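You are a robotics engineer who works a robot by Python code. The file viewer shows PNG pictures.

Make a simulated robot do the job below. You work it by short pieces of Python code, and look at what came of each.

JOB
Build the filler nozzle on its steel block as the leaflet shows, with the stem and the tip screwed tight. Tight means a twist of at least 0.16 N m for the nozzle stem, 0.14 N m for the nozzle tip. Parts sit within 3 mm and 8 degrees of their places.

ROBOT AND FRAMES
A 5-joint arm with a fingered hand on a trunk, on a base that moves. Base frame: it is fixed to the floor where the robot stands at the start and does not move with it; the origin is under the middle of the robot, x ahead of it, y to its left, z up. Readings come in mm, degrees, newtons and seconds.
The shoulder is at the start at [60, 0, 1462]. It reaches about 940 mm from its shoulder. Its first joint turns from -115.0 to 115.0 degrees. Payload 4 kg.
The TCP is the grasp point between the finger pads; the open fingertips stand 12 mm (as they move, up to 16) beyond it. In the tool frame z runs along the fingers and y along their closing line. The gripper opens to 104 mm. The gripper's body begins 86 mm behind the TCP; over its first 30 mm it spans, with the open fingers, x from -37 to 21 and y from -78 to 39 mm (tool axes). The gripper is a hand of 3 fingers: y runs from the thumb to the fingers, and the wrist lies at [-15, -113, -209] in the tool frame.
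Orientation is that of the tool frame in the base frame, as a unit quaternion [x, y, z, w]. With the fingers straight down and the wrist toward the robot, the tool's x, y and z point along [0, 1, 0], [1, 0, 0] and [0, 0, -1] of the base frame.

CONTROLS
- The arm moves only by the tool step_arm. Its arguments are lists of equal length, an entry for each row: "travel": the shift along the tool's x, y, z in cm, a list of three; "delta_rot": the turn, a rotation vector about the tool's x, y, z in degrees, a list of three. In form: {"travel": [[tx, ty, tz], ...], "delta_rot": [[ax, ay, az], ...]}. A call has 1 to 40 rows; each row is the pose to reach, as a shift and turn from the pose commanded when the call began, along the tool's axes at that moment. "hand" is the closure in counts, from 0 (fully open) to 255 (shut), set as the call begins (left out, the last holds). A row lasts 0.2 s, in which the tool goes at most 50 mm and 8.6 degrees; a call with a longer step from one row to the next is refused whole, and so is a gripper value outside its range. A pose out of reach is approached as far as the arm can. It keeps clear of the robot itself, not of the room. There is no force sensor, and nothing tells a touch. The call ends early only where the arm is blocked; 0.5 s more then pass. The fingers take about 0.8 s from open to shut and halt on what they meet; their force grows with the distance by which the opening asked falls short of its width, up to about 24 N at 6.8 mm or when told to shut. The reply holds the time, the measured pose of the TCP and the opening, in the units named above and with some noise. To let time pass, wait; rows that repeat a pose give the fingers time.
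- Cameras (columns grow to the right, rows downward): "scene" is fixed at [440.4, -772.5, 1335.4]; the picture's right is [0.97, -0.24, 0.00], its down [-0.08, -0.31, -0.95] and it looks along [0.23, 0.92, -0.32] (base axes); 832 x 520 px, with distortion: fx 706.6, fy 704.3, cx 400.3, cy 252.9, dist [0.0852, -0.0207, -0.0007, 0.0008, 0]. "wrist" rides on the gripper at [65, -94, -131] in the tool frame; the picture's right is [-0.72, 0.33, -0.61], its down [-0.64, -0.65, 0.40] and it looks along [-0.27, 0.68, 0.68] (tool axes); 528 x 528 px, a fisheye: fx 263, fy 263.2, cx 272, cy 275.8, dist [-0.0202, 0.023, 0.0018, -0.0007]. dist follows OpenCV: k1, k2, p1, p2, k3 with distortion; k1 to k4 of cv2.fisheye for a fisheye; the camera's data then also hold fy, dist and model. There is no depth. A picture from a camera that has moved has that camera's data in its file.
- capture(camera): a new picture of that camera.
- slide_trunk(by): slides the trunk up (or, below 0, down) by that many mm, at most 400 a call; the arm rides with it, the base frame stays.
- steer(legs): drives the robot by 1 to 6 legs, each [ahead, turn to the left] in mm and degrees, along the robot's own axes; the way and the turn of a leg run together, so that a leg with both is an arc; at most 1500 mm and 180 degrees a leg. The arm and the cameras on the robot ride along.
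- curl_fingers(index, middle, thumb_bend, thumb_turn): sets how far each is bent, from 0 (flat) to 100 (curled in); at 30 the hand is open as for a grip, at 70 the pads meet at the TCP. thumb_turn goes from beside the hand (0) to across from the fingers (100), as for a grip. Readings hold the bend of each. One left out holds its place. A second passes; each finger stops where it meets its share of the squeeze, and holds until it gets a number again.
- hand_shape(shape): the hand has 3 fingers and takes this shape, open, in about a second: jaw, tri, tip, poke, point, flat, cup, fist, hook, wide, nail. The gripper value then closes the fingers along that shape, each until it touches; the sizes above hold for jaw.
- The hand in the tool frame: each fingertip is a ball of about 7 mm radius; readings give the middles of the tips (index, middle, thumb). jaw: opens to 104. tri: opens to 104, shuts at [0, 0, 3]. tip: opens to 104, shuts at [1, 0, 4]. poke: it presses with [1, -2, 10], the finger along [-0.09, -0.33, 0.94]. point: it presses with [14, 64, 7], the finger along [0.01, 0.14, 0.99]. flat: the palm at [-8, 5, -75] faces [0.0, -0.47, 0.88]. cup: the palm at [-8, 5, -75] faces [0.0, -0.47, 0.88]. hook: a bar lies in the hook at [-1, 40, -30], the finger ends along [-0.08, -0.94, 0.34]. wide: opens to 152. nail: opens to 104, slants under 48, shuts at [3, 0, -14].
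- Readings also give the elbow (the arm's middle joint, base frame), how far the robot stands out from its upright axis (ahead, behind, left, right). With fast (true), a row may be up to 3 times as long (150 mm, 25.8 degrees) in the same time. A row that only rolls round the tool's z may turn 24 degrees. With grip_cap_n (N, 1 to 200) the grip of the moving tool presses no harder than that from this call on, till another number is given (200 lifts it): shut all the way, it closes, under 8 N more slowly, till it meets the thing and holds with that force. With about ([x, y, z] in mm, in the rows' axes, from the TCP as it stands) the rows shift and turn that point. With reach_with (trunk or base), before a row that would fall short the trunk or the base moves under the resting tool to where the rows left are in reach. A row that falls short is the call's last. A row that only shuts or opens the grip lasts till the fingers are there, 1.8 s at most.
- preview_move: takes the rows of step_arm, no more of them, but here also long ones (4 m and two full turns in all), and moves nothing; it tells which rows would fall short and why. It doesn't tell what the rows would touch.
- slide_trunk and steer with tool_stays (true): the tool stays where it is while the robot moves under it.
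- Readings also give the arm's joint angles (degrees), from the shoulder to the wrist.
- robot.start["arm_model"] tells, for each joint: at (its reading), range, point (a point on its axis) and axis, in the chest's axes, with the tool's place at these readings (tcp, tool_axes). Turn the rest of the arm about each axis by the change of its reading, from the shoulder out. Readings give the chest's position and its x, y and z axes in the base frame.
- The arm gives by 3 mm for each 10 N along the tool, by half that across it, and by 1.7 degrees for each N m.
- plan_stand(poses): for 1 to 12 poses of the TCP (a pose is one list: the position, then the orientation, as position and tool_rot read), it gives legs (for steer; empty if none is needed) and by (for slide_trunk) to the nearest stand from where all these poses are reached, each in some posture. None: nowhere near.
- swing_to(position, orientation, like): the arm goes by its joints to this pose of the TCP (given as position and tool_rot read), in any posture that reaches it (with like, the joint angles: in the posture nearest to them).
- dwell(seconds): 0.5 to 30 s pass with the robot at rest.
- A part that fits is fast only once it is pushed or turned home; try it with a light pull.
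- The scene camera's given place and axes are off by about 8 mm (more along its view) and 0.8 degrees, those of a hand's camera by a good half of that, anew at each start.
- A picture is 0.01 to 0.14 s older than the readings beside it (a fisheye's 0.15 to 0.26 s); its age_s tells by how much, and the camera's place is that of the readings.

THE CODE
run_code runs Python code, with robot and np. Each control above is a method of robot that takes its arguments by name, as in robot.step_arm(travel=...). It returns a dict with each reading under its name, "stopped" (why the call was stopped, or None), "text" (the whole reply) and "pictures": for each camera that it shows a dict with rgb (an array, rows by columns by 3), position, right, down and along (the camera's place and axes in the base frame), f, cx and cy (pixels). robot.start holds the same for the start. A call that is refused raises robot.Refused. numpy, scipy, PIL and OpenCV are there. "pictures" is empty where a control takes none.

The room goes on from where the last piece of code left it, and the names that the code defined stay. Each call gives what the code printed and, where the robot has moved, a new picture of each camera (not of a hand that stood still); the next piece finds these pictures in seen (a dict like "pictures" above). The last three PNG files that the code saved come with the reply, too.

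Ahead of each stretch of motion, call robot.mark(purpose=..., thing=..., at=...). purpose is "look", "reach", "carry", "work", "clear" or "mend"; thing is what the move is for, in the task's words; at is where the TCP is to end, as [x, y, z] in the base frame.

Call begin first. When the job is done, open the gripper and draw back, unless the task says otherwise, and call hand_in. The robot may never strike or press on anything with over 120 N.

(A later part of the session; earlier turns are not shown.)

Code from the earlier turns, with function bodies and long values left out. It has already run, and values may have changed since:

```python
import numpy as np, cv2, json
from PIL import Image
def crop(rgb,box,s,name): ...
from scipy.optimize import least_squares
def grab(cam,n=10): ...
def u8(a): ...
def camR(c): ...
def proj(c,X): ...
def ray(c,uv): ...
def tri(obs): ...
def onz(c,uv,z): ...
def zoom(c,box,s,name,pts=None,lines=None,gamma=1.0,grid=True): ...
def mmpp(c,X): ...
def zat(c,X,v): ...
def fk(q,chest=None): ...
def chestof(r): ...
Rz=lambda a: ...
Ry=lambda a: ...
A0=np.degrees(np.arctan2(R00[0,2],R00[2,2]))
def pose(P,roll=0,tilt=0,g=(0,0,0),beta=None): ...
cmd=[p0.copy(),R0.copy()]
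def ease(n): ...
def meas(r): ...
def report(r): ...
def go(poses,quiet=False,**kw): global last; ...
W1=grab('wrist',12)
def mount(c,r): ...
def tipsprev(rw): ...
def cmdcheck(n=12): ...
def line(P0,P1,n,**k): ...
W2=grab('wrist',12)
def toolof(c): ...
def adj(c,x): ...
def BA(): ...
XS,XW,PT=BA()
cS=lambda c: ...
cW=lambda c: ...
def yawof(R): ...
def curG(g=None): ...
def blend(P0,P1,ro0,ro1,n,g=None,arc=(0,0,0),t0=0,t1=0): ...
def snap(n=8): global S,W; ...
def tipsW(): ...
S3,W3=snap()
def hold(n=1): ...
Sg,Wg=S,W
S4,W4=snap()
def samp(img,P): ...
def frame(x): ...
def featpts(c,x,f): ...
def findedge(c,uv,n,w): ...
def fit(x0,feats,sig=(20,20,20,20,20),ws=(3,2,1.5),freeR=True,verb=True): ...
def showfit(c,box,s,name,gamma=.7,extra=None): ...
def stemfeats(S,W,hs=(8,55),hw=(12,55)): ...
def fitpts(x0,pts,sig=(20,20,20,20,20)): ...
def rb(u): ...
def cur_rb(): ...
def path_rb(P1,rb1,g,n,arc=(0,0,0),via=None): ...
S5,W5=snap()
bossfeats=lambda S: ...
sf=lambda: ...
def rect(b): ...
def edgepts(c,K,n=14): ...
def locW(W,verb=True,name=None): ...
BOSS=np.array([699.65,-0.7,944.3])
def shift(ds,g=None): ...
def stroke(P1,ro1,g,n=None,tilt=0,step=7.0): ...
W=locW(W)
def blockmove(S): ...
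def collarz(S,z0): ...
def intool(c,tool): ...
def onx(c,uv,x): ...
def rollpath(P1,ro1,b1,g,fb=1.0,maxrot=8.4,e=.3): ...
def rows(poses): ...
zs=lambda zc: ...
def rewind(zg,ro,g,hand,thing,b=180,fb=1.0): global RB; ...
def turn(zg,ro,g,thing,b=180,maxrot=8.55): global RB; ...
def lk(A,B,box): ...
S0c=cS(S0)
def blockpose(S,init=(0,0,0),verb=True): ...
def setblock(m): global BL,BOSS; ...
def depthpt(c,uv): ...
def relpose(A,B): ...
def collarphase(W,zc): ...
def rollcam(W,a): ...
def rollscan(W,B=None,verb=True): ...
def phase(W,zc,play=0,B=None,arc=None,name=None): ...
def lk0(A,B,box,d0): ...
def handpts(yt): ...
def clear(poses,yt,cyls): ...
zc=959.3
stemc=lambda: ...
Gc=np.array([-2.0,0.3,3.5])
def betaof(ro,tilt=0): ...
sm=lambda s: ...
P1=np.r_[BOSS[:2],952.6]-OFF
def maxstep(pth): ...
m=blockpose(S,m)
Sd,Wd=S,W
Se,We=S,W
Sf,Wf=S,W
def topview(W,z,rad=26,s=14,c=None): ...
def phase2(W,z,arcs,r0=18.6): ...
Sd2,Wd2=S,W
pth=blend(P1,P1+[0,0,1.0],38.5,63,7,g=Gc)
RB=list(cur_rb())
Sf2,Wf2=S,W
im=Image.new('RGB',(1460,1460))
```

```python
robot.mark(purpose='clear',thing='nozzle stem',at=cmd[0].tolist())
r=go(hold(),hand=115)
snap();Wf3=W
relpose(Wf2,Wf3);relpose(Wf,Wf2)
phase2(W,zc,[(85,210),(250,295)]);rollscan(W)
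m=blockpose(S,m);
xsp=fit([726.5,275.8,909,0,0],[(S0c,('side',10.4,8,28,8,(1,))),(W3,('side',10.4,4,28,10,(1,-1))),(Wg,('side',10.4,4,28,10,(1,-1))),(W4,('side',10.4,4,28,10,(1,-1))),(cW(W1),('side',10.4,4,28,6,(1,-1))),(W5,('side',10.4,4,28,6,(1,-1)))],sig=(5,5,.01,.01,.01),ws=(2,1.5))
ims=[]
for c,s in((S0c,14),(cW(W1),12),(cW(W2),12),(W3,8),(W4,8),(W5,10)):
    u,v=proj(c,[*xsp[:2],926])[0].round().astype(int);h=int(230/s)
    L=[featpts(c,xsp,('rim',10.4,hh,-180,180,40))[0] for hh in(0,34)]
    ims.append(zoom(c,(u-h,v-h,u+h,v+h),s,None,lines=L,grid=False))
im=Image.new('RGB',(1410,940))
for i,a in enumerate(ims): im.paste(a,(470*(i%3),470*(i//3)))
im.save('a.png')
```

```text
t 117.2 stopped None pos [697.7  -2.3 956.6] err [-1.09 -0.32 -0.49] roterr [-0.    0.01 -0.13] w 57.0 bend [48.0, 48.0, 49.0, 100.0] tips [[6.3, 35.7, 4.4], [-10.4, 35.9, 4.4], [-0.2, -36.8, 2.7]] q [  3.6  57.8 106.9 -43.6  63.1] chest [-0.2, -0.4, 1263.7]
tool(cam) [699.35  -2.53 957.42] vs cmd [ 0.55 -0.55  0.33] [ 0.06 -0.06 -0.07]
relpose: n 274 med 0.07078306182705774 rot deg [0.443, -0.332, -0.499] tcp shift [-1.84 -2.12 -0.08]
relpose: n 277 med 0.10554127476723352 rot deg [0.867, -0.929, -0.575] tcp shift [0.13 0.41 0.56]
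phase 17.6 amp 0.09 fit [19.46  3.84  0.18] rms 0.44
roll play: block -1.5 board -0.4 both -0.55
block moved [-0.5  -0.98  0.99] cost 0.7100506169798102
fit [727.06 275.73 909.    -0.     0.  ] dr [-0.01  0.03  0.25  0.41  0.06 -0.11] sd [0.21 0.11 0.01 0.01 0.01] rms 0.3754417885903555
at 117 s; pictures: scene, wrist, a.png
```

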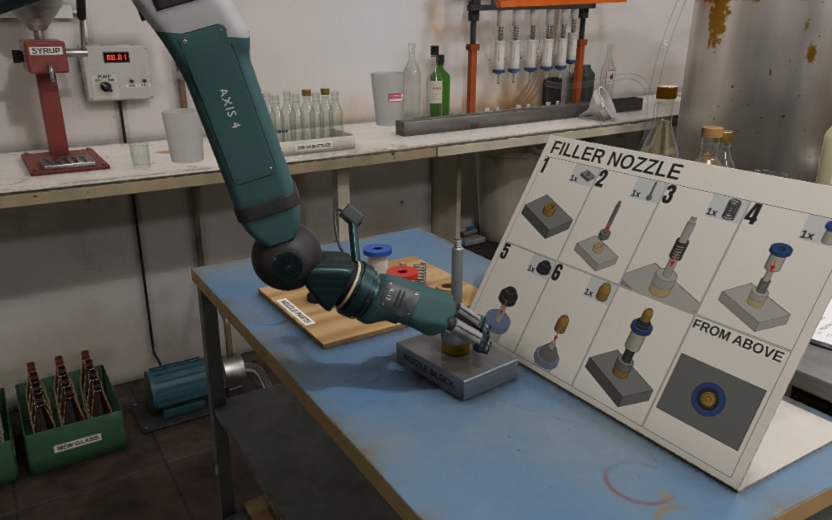

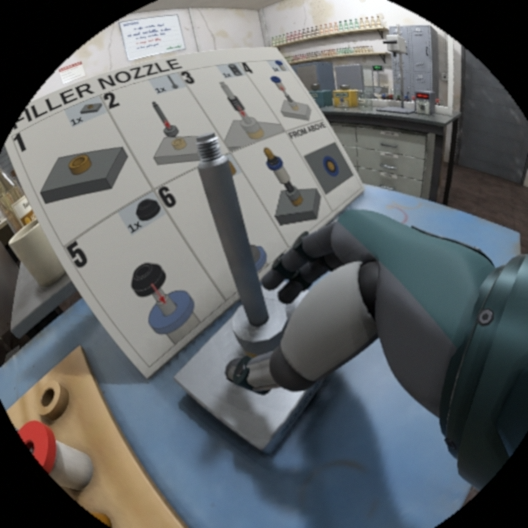

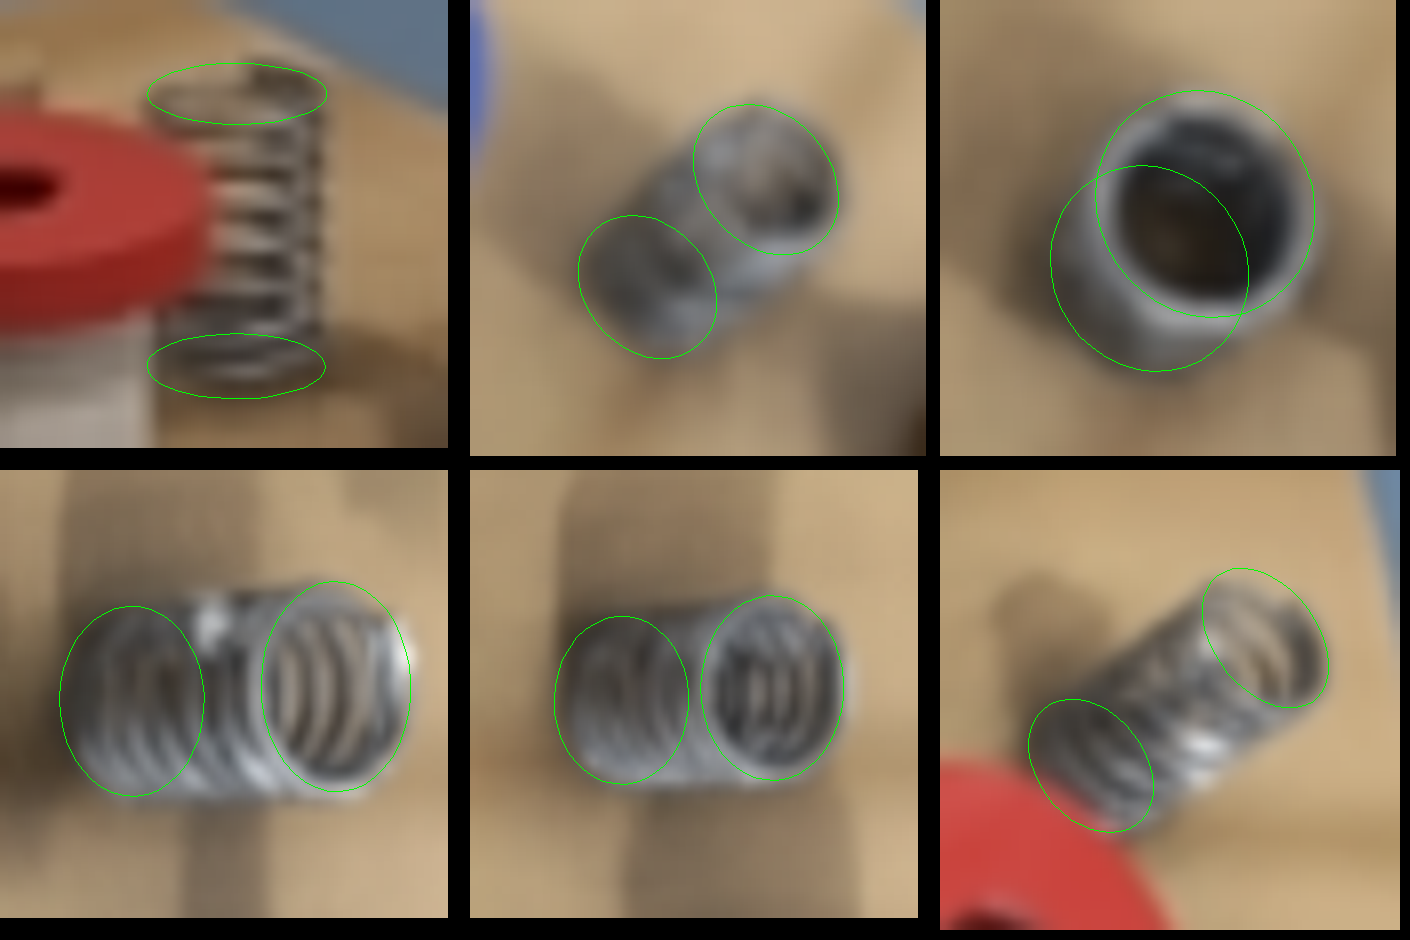

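```python
setblock(m)
from scipy.interpolate import CubicSpline,PchipInterpolator
def flow(keys,g,vmax=42,rmax=8.0,settle=1,acc=14):
    """keys: (P,roll,beta) via poses after the present one; smooth, speed-limited rows"""
    K=np.array([[*(cmd[0]+cmd[1]@np.array(g)),*RB]]+[[*k[0],k[1],k[2]] for k in keys],float)
    d=np.diff(K,axis=0);L=np.maximum(np.linalg.norm(d[:,:3],axis=1)/vmax,np.linalg.norm(d[:,3:],axis=1)/rmax)
    T=np.r_[0,np.cumsum(np.maximum(L,.3)**.8)];sp=PchipInterpolator(T,K)
    t=np.linspace(0,T[-1],600);Q=sp(t);dq=np.diff(Q,axis=0)
    ds=np.maximum(np.linalg.norm(dq[:,:3],axis=1),np.linalg.norm(dq[:,3:],axis=1)*vmax/rmax)+1e-6
    s=np.r_[0,np.cumsum(ds)];v=np.minimum(vmax,np.minimum(np.sqrt(2*acc*(s+1)),np.sqrt(2*acc*.6*(s[-1]-s+.5))))
    tt=np.r_[0,np.cumsum(ds/((v[1:]+v[:-1])/2))];n=int(np.ceil(tt[-1]))
    Q=sp(np.interp(np.arange(1,n+1)/n*tt[-1],tt,t))
    out=[pose(q[:3],roll=q[3],beta=q[4],g=g) for q in Q]
    flow.rb=list(Q[-1,3:]);return out+[out[-1]]*settle
def run(pth,**kw):
    global RB
    pv=robot.preview_move(**rows(pth));assert 'every row' in pv['text'],pv['text']
    r=go(pth,**kw);RB=list(flow.rb);return r
B0=180-A0
SPR=np.array([727.0,275.7]);BLUE=PT['blue'][:2];RED=PT['red'][:2];CONE=PT['cone'][:2];TIP=PT['tip'][:2]
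boardc=lambda:[(*BLUE,24.5,909,965),(*RED,24.5,909,965),(*SPR,10.5,909,943.5),(758.9,223.3,19,909,924)]
Gs=np.array([-2.0,0.6,3.5]);OFF=np.array([-0.5,-0.2,0.2])
b=BOSS[:2]
pth=flow([([*b,1010],45,betaof(45)),([*b,1075],25,betaof(25)),([b[0]+2,b[1]+22,1108],15,betaof(15)),([720,190,1085],2,B0),([*(SPR-OFF[:2]),990],0,B0),([*(SPR-OFF[:2]),935],0,B0)],Gs)
print(len(pth),maxstep(pth));print(clear(pth,29.5,stemc()+boardc()).min(0))
print(clear(pth,29.5,stemc())[:12].round(0).T)
```

```text
20 (np.float64(9.686907824531854), np.float64(41.11036862348711))
[15.63 17.63  3.69 17.48 21.59 32.8  12.13 30.44 77.34]
[[ 16.  16.  16.  16.  16.  16.  21.  41.  62.  97. 133. 168.]
 [ 18.  18.  18.  18.  18.  18.  18.  32.  57.  95. 132. 168.]
 [  4.   5.  20.  41.  65.  90. 116. 141. 145. 158. 177. 199.]
 [ 17.  30.  49.  72.  96. 121. 148. 172. 170. 168. 173. 183.]
 [ 77.  82.  90.  98. 108. 117. 128. 129. 110.  90. 111.  99.]]
at 117 s; pictures: none, as the robot has not moved
```

```python
pth=flow([([*b,1010],45,betaof(45)),([*b,1075],25,betaof(25)),([b[0]+2,b[1]+22,1108],15,betaof(15)),([720,190,1085],2,B0),([*(SPR-OFF[:2]),990],0,B0),([*(SPR-OFF[:2]),935],0,B0)],Gs,rmax=6.8)
print(len(pth),maxstep(pth));print(clear(pth,36,stemc()+boardc()).min(0))
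robot.mark(purpose='reach',thing='spring',at=pth[-1][0].tolist())
r=run(pth)
snap();print(tipsW()-np.r_[SPR,0])
L=lambda c,x,r,hs:[featpts(c,x,('rim',r,hh,-180,180,40))[0] for hh in hs]
zoom(S,(370,215,470,305),10,'a.png',gamma=.7,pts=proj(S,tipsW()));zoom(W,(190,260,320,400),8,'b.png',gamma=.7,pts=proj(W,tipsW()),lines=L(W,xsp,10.4,(0,34)))
```

```text
21 (np.float64(8.614170088905212), np.float64(41.5755318697083))
[22.11 21.1  10.12 16.72 21.46 30.31 18.62 32.9  75.01]
t 121.7 stopped None pos [724.5 277.  937.9] err [-1.71 -0.54 -0.6 ] roterr [-0.05  0.32  0.08] w 57.2 bend [48.0, 48.0, 49.0, 100.0] tips [[6.3, 35.7, 4.4], [-10.4, 35.9, 4.4], [-0.2, -36.8, 2.7]] q [-21.5  66.2  67.5   9.5   0. ] chest [-0.1, -0.3, 1263.7]
tool(cam) [725.54 276.36 939.41] vs cmd [-0.67 -1.19  0.91] [-0.12  0.18  0.01]
[[ 29.46  19.56 934.87]
 [ 35.75   4.08 934.89]
 [-35.65 -12.98 936.85]]
at 122 s; pictures: scene, wrist, a.png, b.png
```

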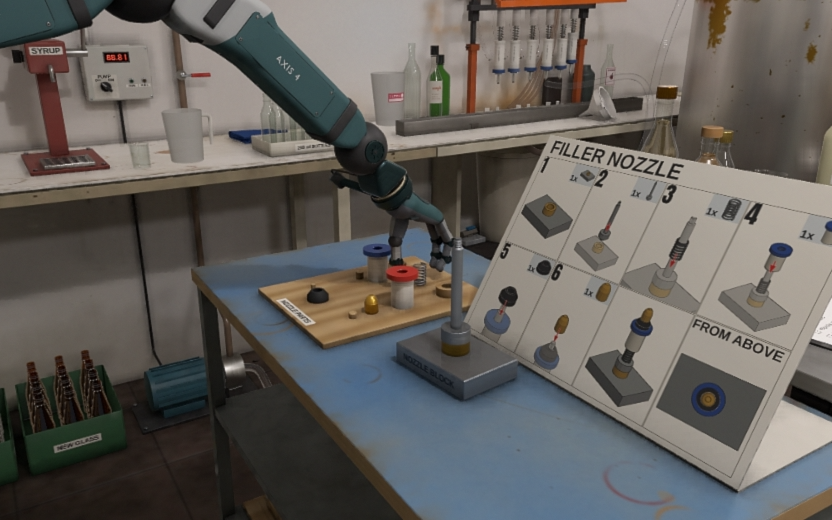

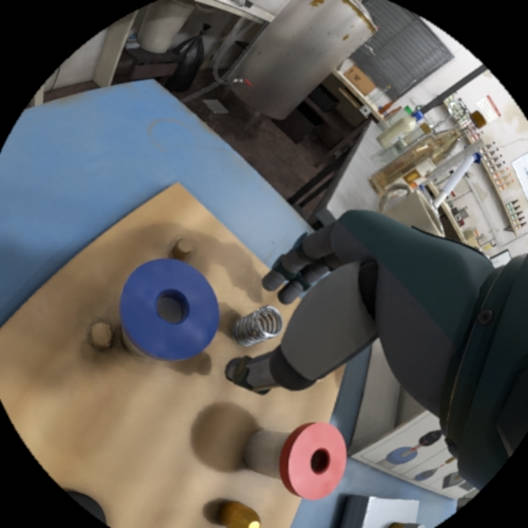

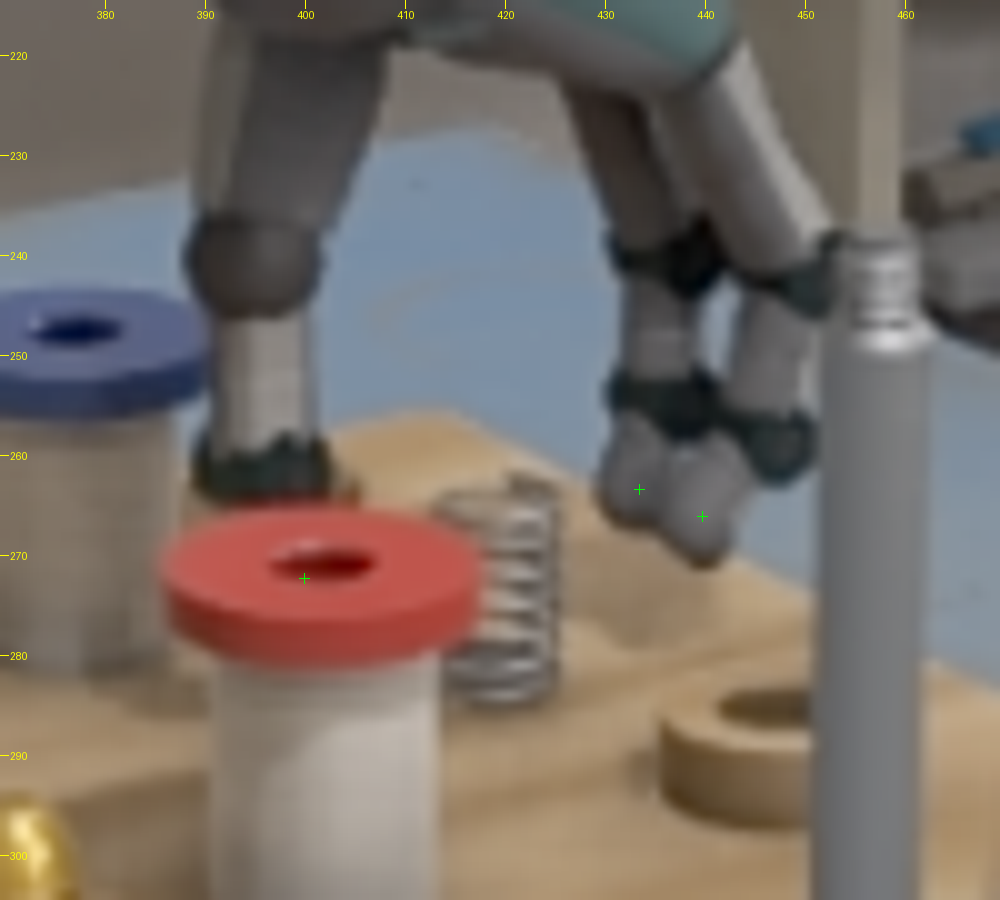

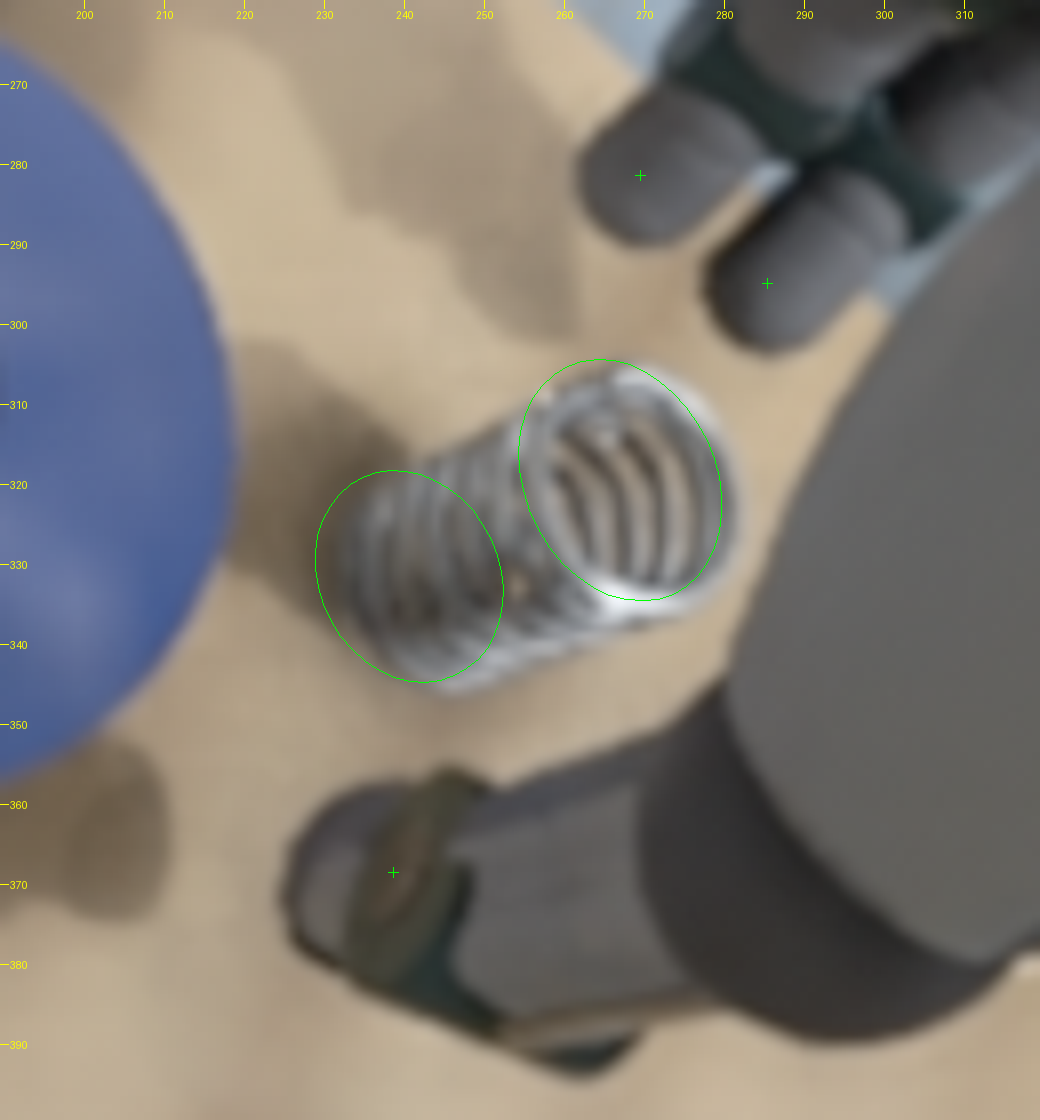

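```python
Wsp0=W
r=go(hold(),hand=255,grip_cap_n=8)
P=curG(Gs)
pth=flow([(P+[0,0,50],0,B0)],Gs,acc=6)
robot.mark(purpose='carry',thing='spring',at=pth[-1][0].tolist())
r=run(pth)
snap();print(tipsW()-np.r_[SPR,0])
x0=[*SPR,959,0,0]
zoom(S,(380,185,460,295),10,'a.png',gamma=.7,pts=proj(S,tipsW()),lines=L(S,x0,10.4,(0,34)));zoom(W,(190,260,320,400),8,'b.png',gamma=.7,pts=proj(W,tipsW()),lines=L(W,x0,10.4,(0,34)))
```

```text
t 124.0 stopped None pos [724.6 277.  938.4] err [-1.61 -0.54 -0.1 ] roterr [-0.02  0.16  0.08] w 15.1 bend [66.0, 66.0, 62.0, 100.0] tips [[5.9, 12.4, 4.2], [-11.1, 11.2, 3.5], [-0.1, -18.1, 3.0]] q [-21.5  66.2  67.6   9.5   0. ] chest [-0.2, -0.3, 1263.7]
t 125.6 stopped None pos [725.1 277.6 988.6] err [-1.11  0.06  0.1 ] roterr [-0.02  0.16  0.08] w 15.9 bend [67.0, 67.0, 62.0, 100.0] tips [[6.1, 11.4, 3.7], [-11.7, 11.4, 4.4], [0.8, -17.6, 3.3]] q [-21.5  60.4  69.9  13.    0. ] chest [-0.2, -0.3, 1263.7]
tool(cam) [724.84 278.83 989.95] vs cmd [-1.38  1.29  1.45] [0.03 0.23 0.02]
[[  6.2   12.98 986.22]
 [ 12.71  -3.59 985.48]
 [-18.85  -2.56 986.71]]
at 126 s; pictures: scene, wrist, a.png, b.png
```

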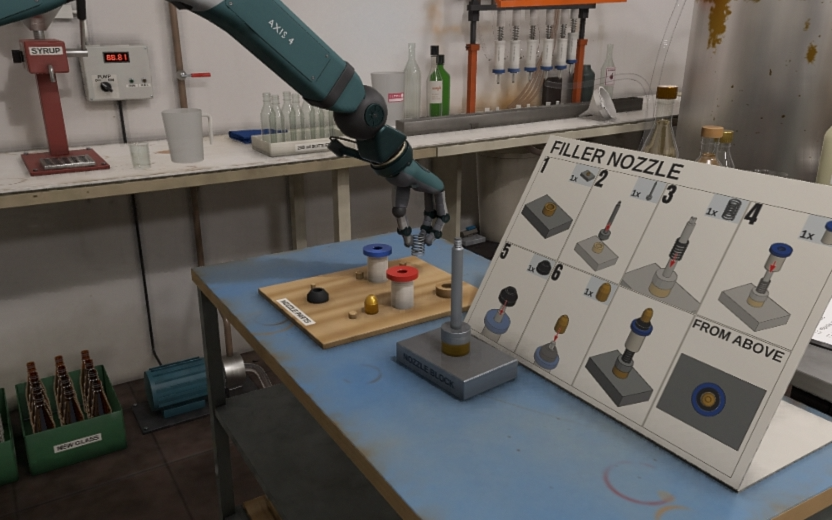

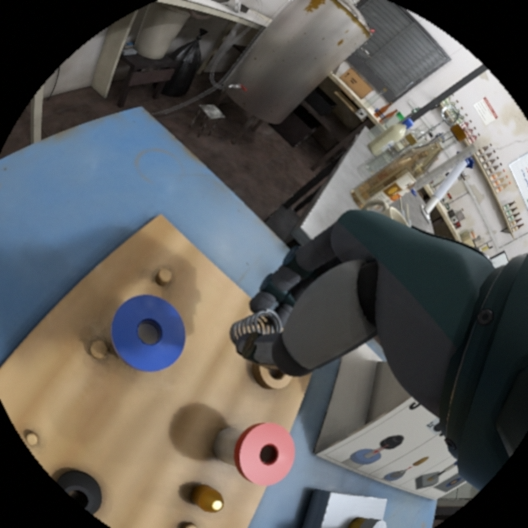

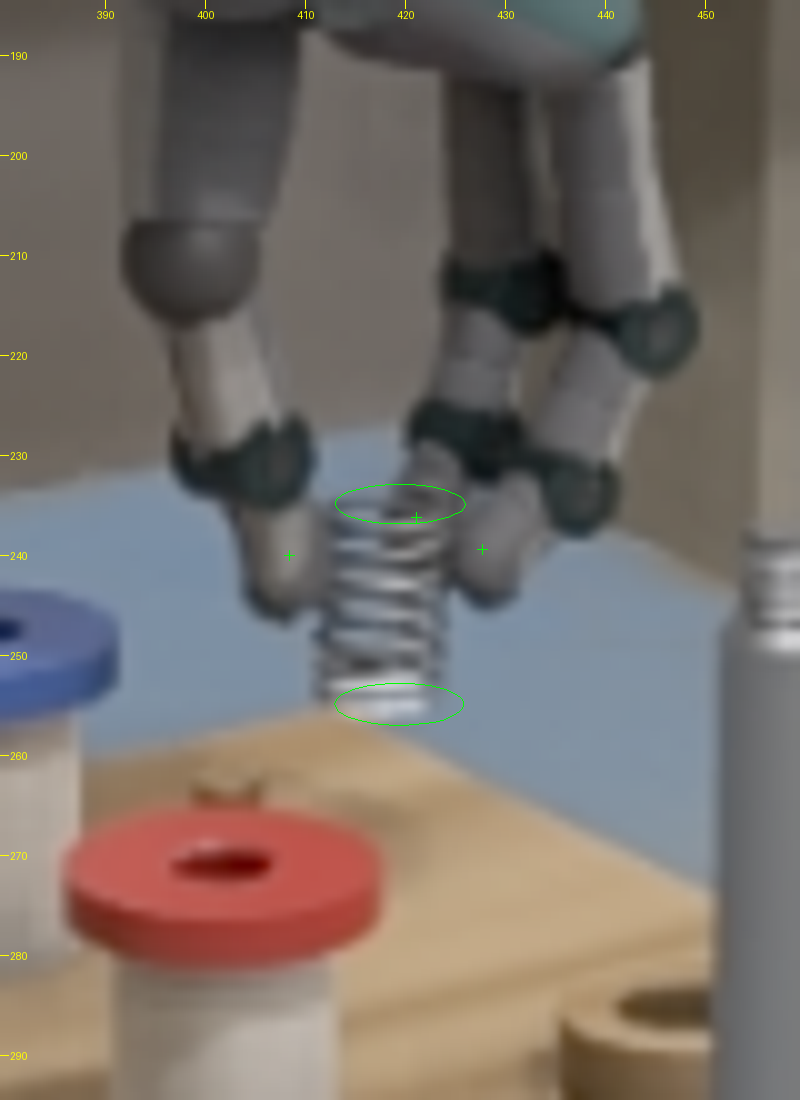

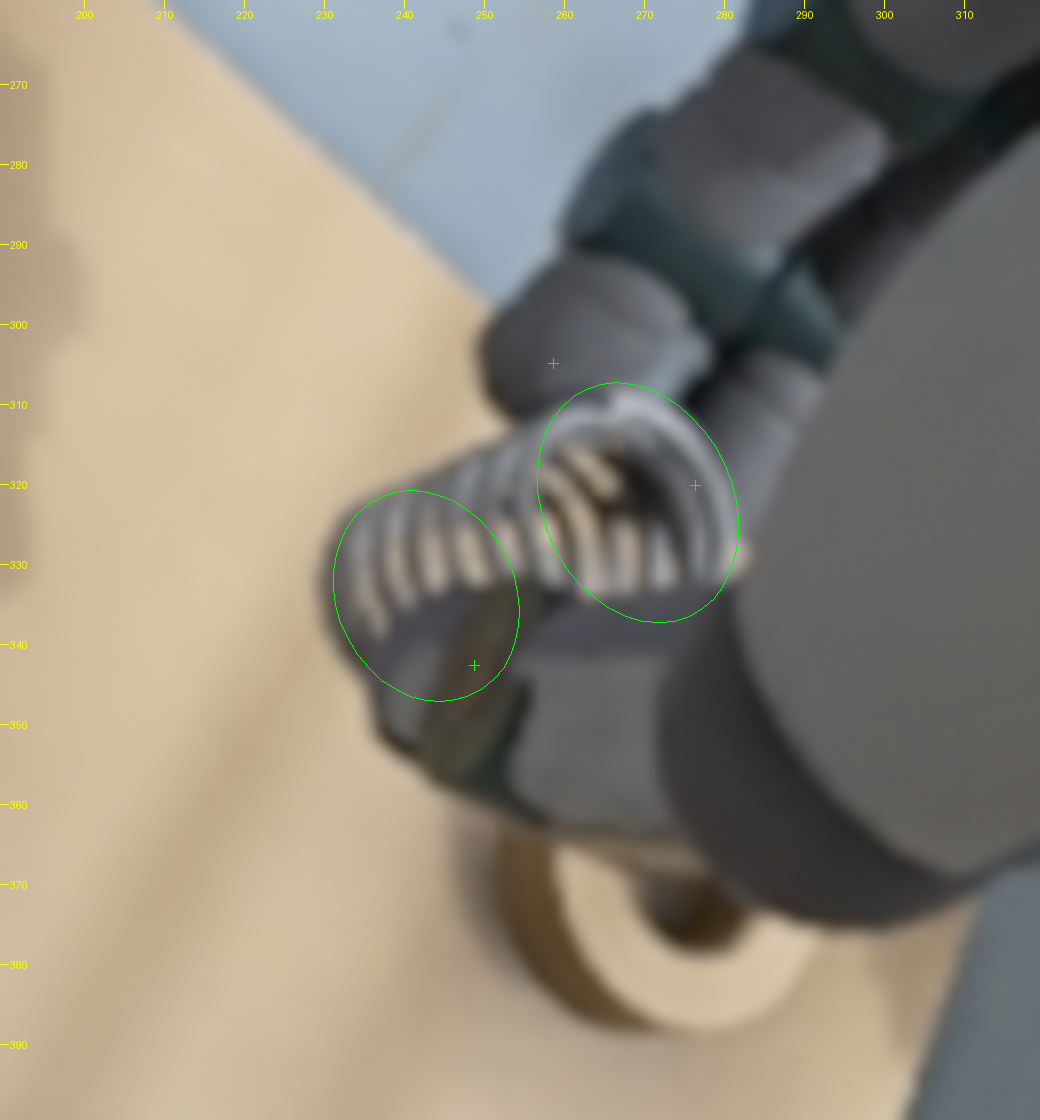

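```python
ZT=959.3+117.5
gS=np.array([-2.3,-2.0,30.3])
b=BOSS[:2]-OFF[:2]
pth=flow([([720,205,1058],0,B0),([704,55,1098],0,B0),([*b,ZT+6],0,B0)],gS,rmax=6.8)
print(len(pth),maxstep(pth),clear(pth,15,stemc()).min(0),[np.round(p+R@gS).tolist() for p,R in pth[-6:]])
robot.mark(purpose='carry',thing='spring',at=[*b,1012])
r=run(pth)
snap(12)
x0=[*BOSS[:2],ZT+6,0,0];xst=[*BOSS[:2],959.3,0,0]
zoom(S,(420,180,500,270),12,'a.png',gamma=.7,lines=L(S,x0,10.4,(0,34))+L(S,xst,5,(117.5,))+L(S,xst,7,(104,)));zoom(W,(140,280,300,400),8,'b.png',gamma=.7,lines=L(W,x0,10.4,(0,34))+L(W,xst,5,(117.5,))+L(W,xst,7,(104,0))+L(W,xst,18.6,(0,)))
```

```text
13 (np.float64(3.2225761277396803), np.float64(40.040058214951976)) [ 38.66  27.19 143.3  175.1   99.  ] [[705.0, 68.0, 1098.0], [703.0, 38.0, 1097.0], [701.0, 18.0, 1091.0], [700.0, 4.0, 1086.0], [700.0, -1.0, 1083.0], [700.0, -1.0, 1083.0]]
t 128.4 stopped None pos [ 701.6    1.1 1112.8] err [-0.1   0.32 -0.3 ] roterr [ 0.01  0.16 -0.04] w 14.5 bend [67.0, 67.0, 62.0, 100.0] tips [[6.1, 12.1, 4.7], [-11.0, 11.7, 3.5], [0.3, -18.0, 2.6]] q [ 1.3 35.8 93.2 14.1  0.1] chest [-0.2, -0.5, 1263.7]
tool(cam) [ 701.06    0.83 1112.67] vs cmd [-0.64  0.05 -0.43] [ 0.07  0.16 -0.1 ]
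at 128 s; pictures: scene, wrist, a.png, b.png
```

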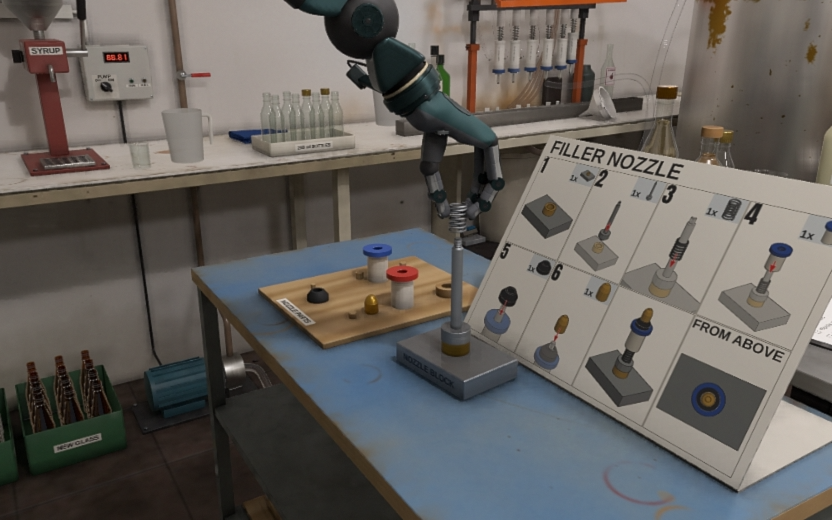

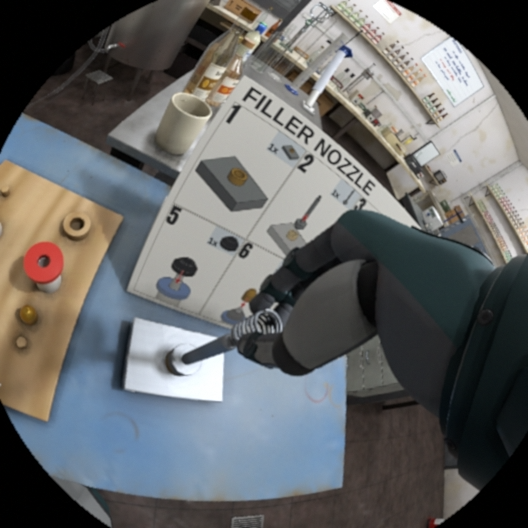

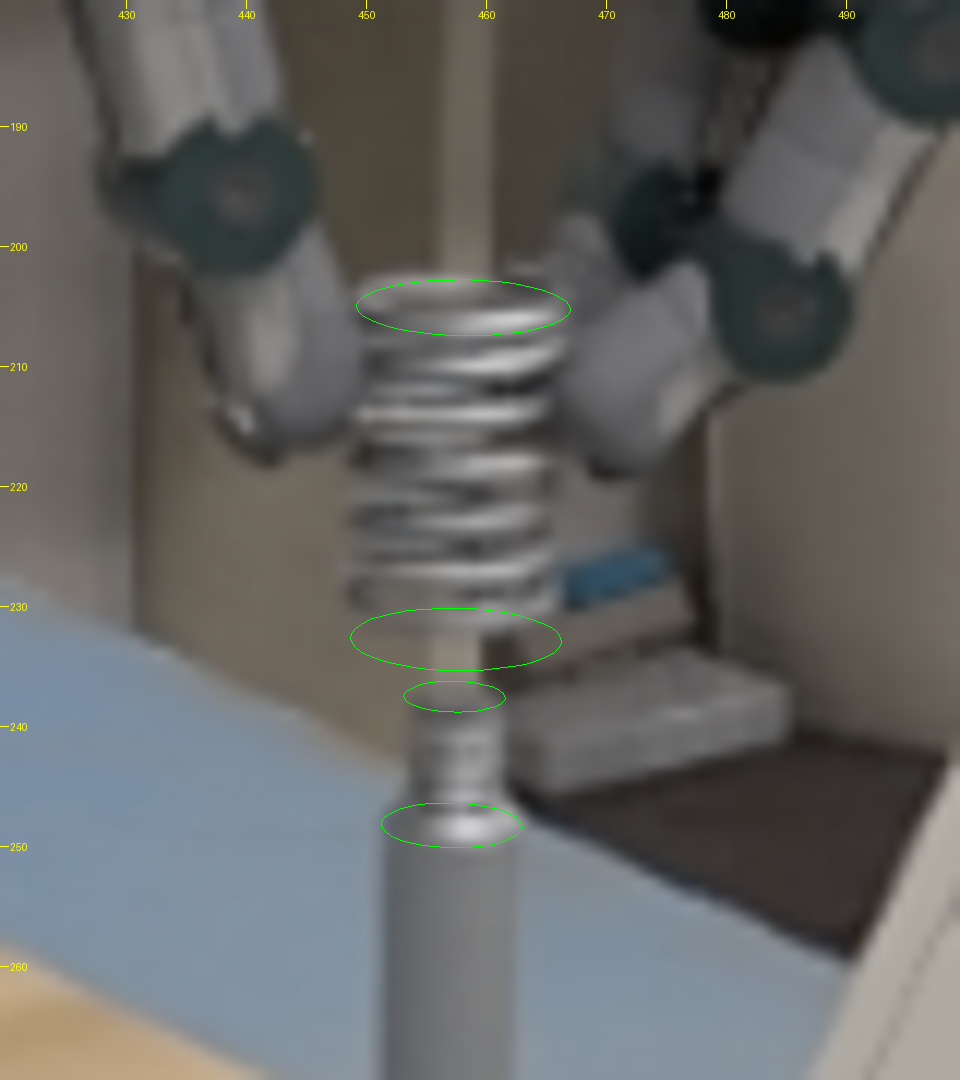

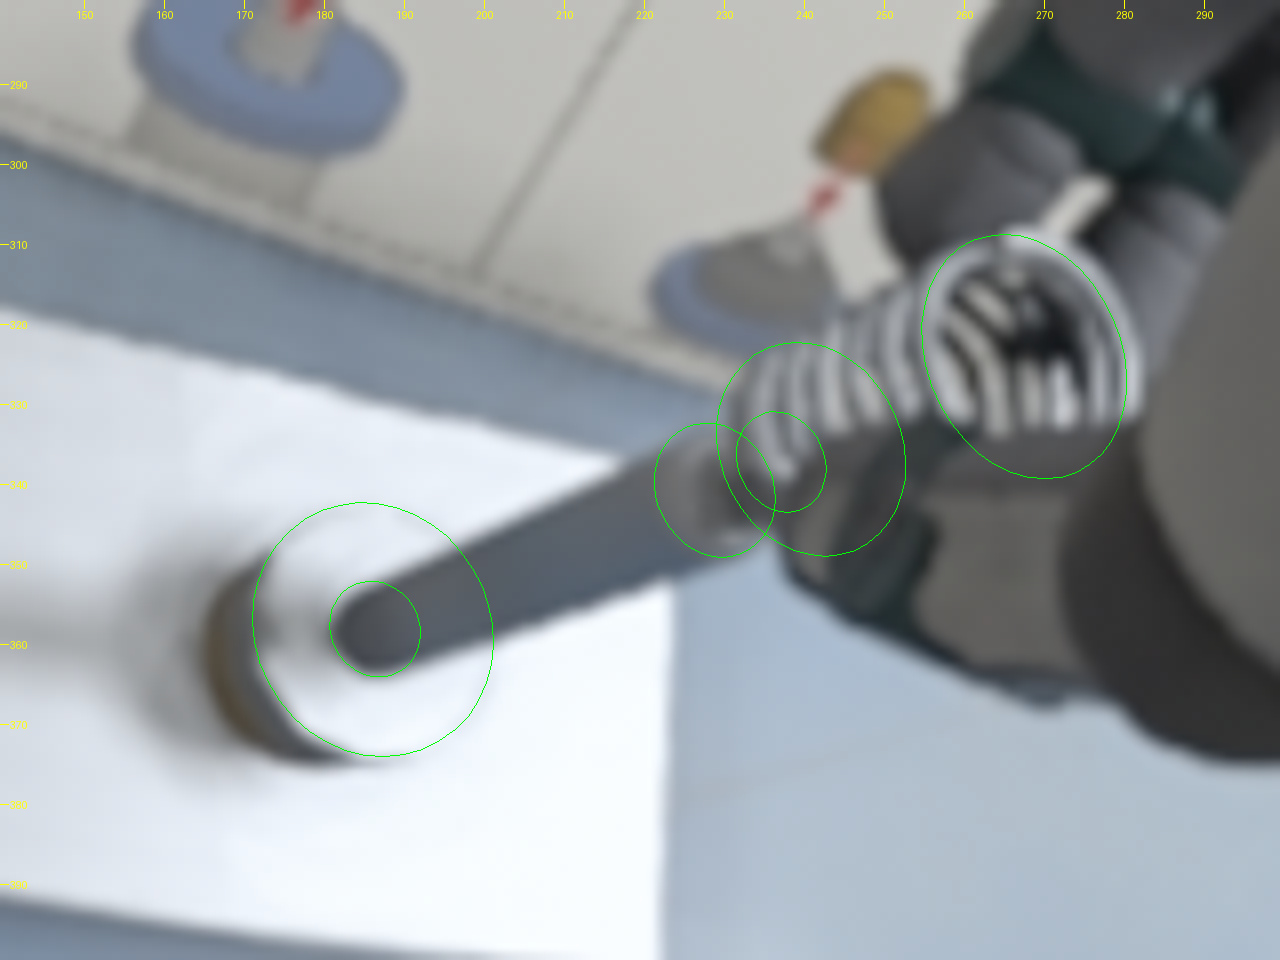

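```python
P=curG(gS)
pth=flow([(P+[0.1,0,-34],0,B0)],gS,vmax=7,acc=4,settle=0)
r=run(pth)
snap()
zoom(S,(420,200,500,290),10,'a.png',gamma=.7);zoom(W,(160,280,300,400),8,'b.png',gamma=.7)
```

```text
t 130.1 stopped None pos [ 701.7    1.7 1078.5] err [-0.1   0.92 -0.6 ] roterr [ 0.01  0.16 -0.04] w 14.5 bend [67.0, 67.0, 62.0, 100.0] tips [[6.1, 12.1, 4.7], [-11.0, 11.7, 3.5], [0.3, -18.0, 2.6]] q [ 1.3 39.2 93.8 10.2  0. ] chest [-0.1, -0.4, 1263.7]
tool(cam) [ 701.53    1.07 1080.19] vs cmd [-0.27  0.29  1.09] [ 0.06  0.15 -0.07]
at 130 s; pictures: scene, wrist, a.png, b.png
```

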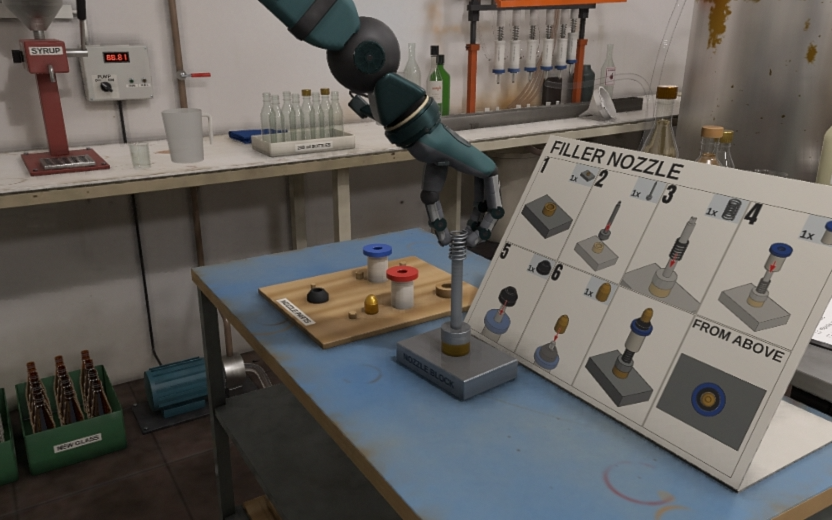

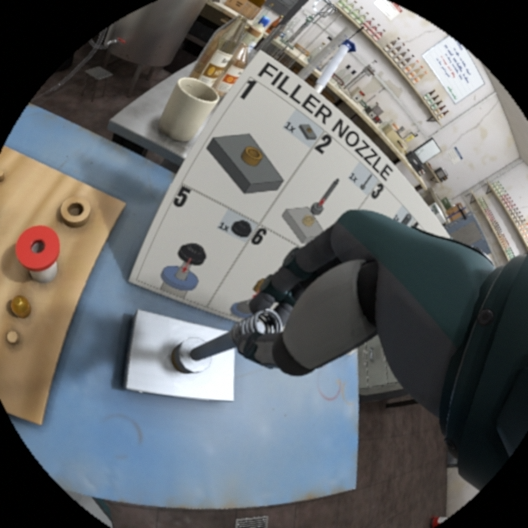

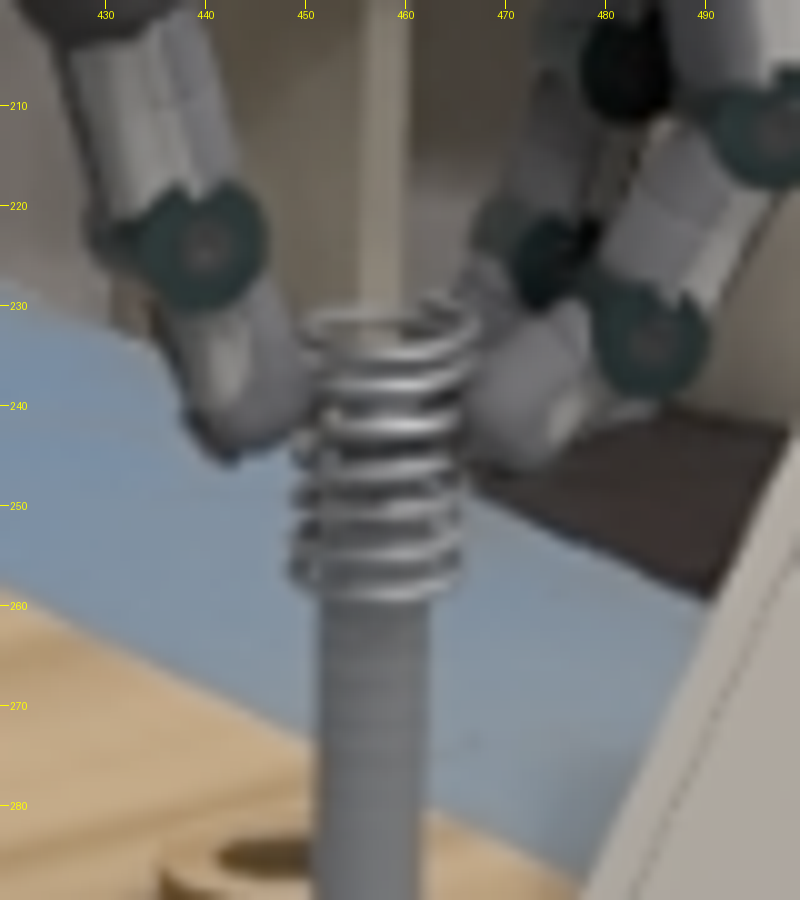

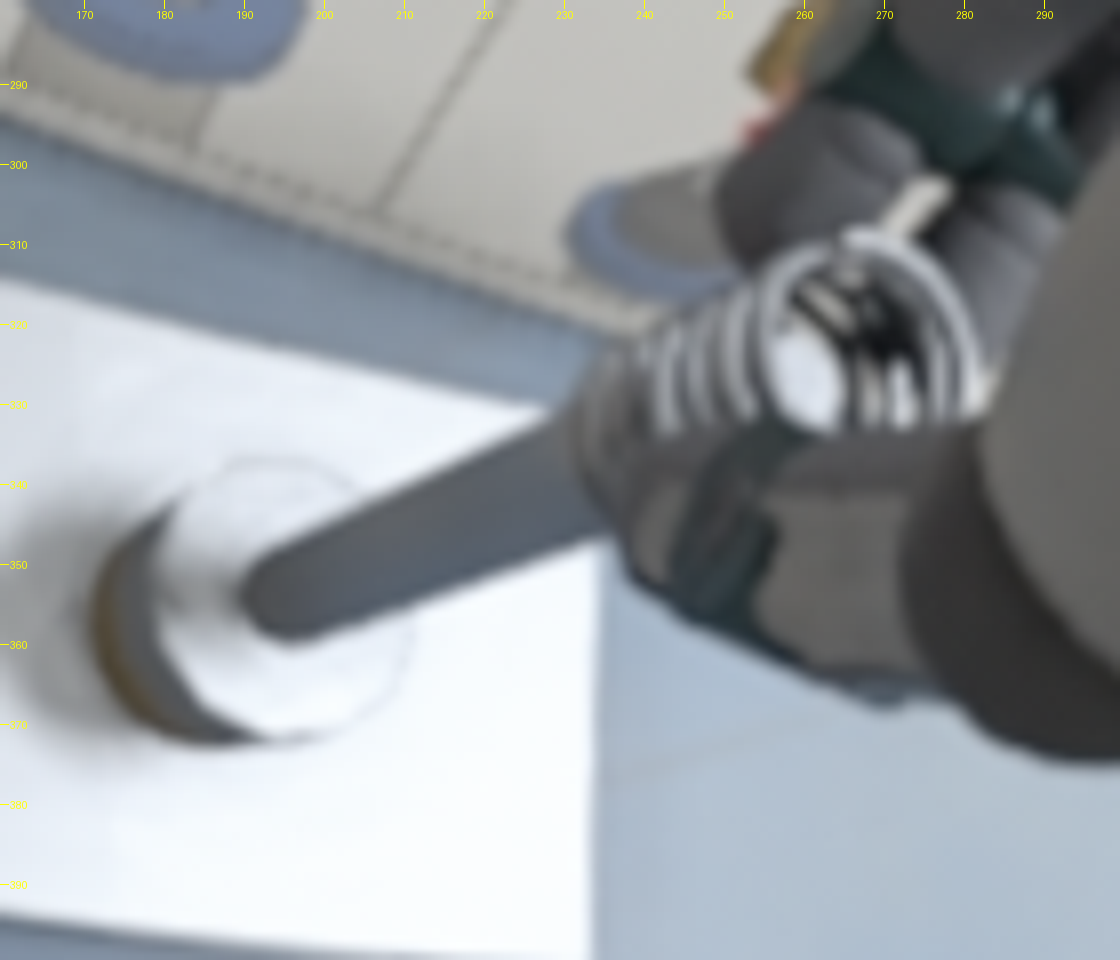

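```python
P=curG(gS)
pth=flow([([P[0],P[1]-.3,1010-30.3],0,B0)],gS,vmax=16,acc=6,settle=0)
print(clear(pth,15,stemc()[1:2])[-1])
r=run(pth)
robot.mark(purpose='clear',thing='spring',at=cmd[0].tolist())
r=go(hold(),hand=70)
snap();m=blockpose(S,m)
zoom(S,(410,210,510,365),7,'a.png',gamma=.7)
xbl=fit([*BLUE,964.6,0,0],[(S0c,('side',24.3,-6,-2,3,(1,-1))),(S0c,('rim',24.3,0,110,250,14)),(S0c,('side',17.2,-45,-18,8,(1,-1))),(cW(W2),('rim',24.3,0,-180,180,40)),(cW(W1),('rim',24.3,0,70,290,30)),(W4,('rim',24.3,0,80,280,30)),(Wsp0,('rim',24.3,0,-180,180,40))],sig=(5,5,5,.01,.01),ws=(3,2,1.5))
```

```text
[ 0.59 90.29]
t 131.9 stopped None pos [ 701.    -0.5 1009.7] err [-0.8  -0.98 -0.3 ] roterr [ 0.01  0.16 -0.01] w 15.1 bend [66.0, 67.0, 62.0, 100.0] tips [[6.1, 12.1, 4.7], [-11.0, 11.7, 3.5], [1.1, -17.4, 2.6]] q [ 1.3 46.8 93.5  2.9  0. ] chest [-0.1, -0.4, 1263.7]
t 133.2 stopped None pos [ 701.1   -0.5 1010. ] err [-0.7  -0.98  0.  ] roterr [ 0.01  0.16 -0.01] w 74.4 bend [41.0, 41.0, 42.0, 99.0] tips [[6.0, 44.0, 4.0], [-11.3, 44.8, 4.1], [0.0, -45.3, 3.9]] q [ 1.3 46.8 93.5  2.9  0. ] chest [-0.1, -0.4, 1263.7]
tool(cam) [ 701.68   -0.07 1009.54] vs cmd [-0.12 -0.55 -0.46] [-0.01  0.05 -0.02]
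block moved [-0.41 -0.91  0.93] cost 0.3022737647339606
fit [664.01 312.46 966.2   -0.     0.  ] dr [-0.34 -0.01 -0.94 -0.37 -0.46  0.01  0.3 ] sd [0.06 0.07 0.17 0.01 0.01] rms 0.46664049294394455
at 133 s; pictures: scene, wrist, a.png
```

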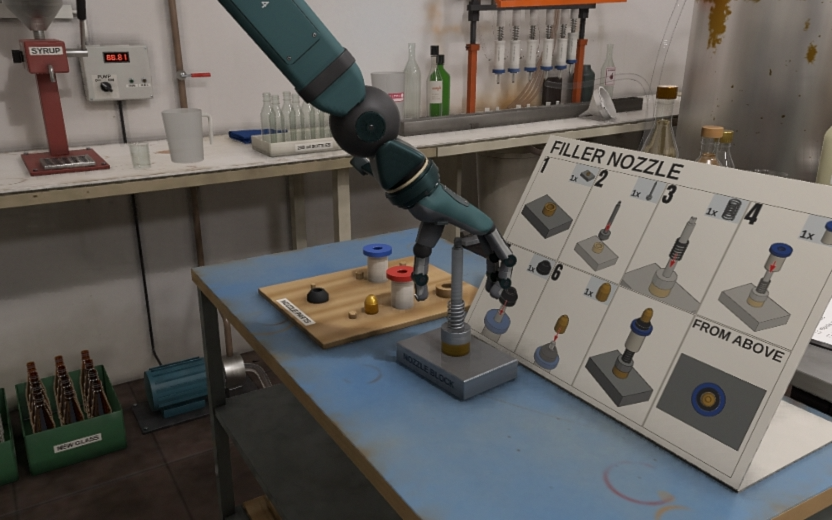

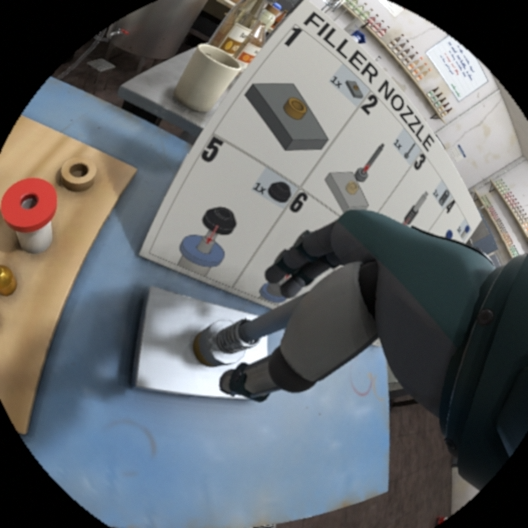

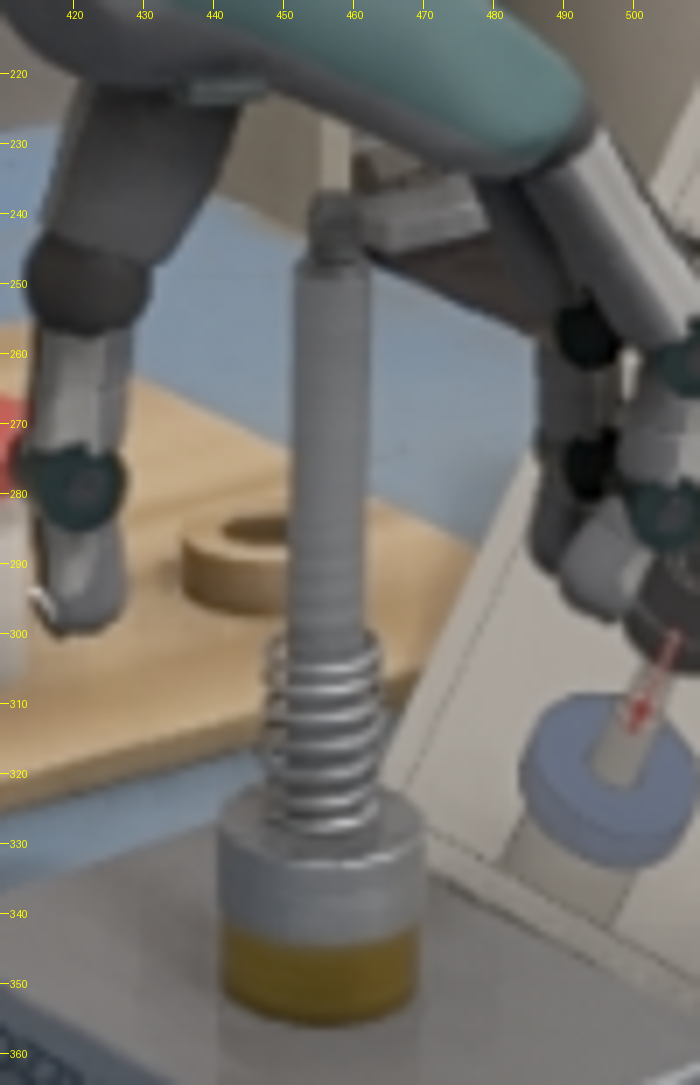

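```python
setblock(m)
BLUE=np.array([664.3,312.6]);OFF=np.array([-0.7,-0.1,0.1])
Gb=np.array([-1.8,0.0,3.7]);b=BOSS[:2]-OFF[:2];t=BLUE-OFF[:2]
boardc=lambda:[(*BLUE,24.5,909,965),(*RED,24.5,909,965),(716.5,351.6,6,909,922)]
pth=flow([([b[0],b[1]+12,1026],0,B0),([690,110,1036],0,B0),([670,270,1012],0,B0),([*t,985],0,B0),([*t,961.3],0,B0)],Gb,rmax=6.8)
c=clear(pth,45,stemc()+boardc());print(len(pth),maxstep(pth),c.min(0),c[:5,1])
assert c[1:].min()>4
robot.mark(purpose='reach',thing='blue sleeve',at=pth[-1][0].tolist())
r=run(pth)
snap();print(tipsW()-np.r_[BLUE,0])
x0=[*BLUE,965,0,0]
zoom(S,(330,200,430,295),10,'a.png',gamma=.7,pts=proj(S,tipsW()),lines=L(S,x0,24.2,(0,-8)));zoom(W,(190,250,320,400),8,'b.png',gamma=.7,pts=proj(W,tipsW()),lines=L(W,x0,24.2,(0,-8))+L(W,x0,7.7,(0,)))
```

```text
13 (np.float64(3.7617231685100965), np.float64(41.96165916821786)) [27.61 18.23 57.09 83.38 12.86 56.39 34.52 64.48] [ 18.23  27.11  45.54  80.25 118.52]
t 136.0 stopped None pos [662.8 314.  964. ] err [-1.4  -0.32 -1.  ] roterr [-0.13  0.22 -0.07] w 74.6 bend [41.0, 41.0, 42.0, 99.0] tips [[6.0, 44.0, 4.0], [-11.3, 44.8, 4.1], [0.0, -45.3, 3.9]] q [-26.2  57.1  81.8   4.4   0. ] chest [-0.0, -0.2, 1263.7]
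tool(cam) [664.42 312.98 964.93] vs cmd [ 0.22 -1.33 -0.07] [-0.06  0.15  0.06]
[[ 36.91  25.24 960.8 ]
 [ 45.28  10.08 960.7 ]
 [-40.51 -19.68 961.15]]
at 136 s; pictures: scene, wrist, a.png, b.png
```

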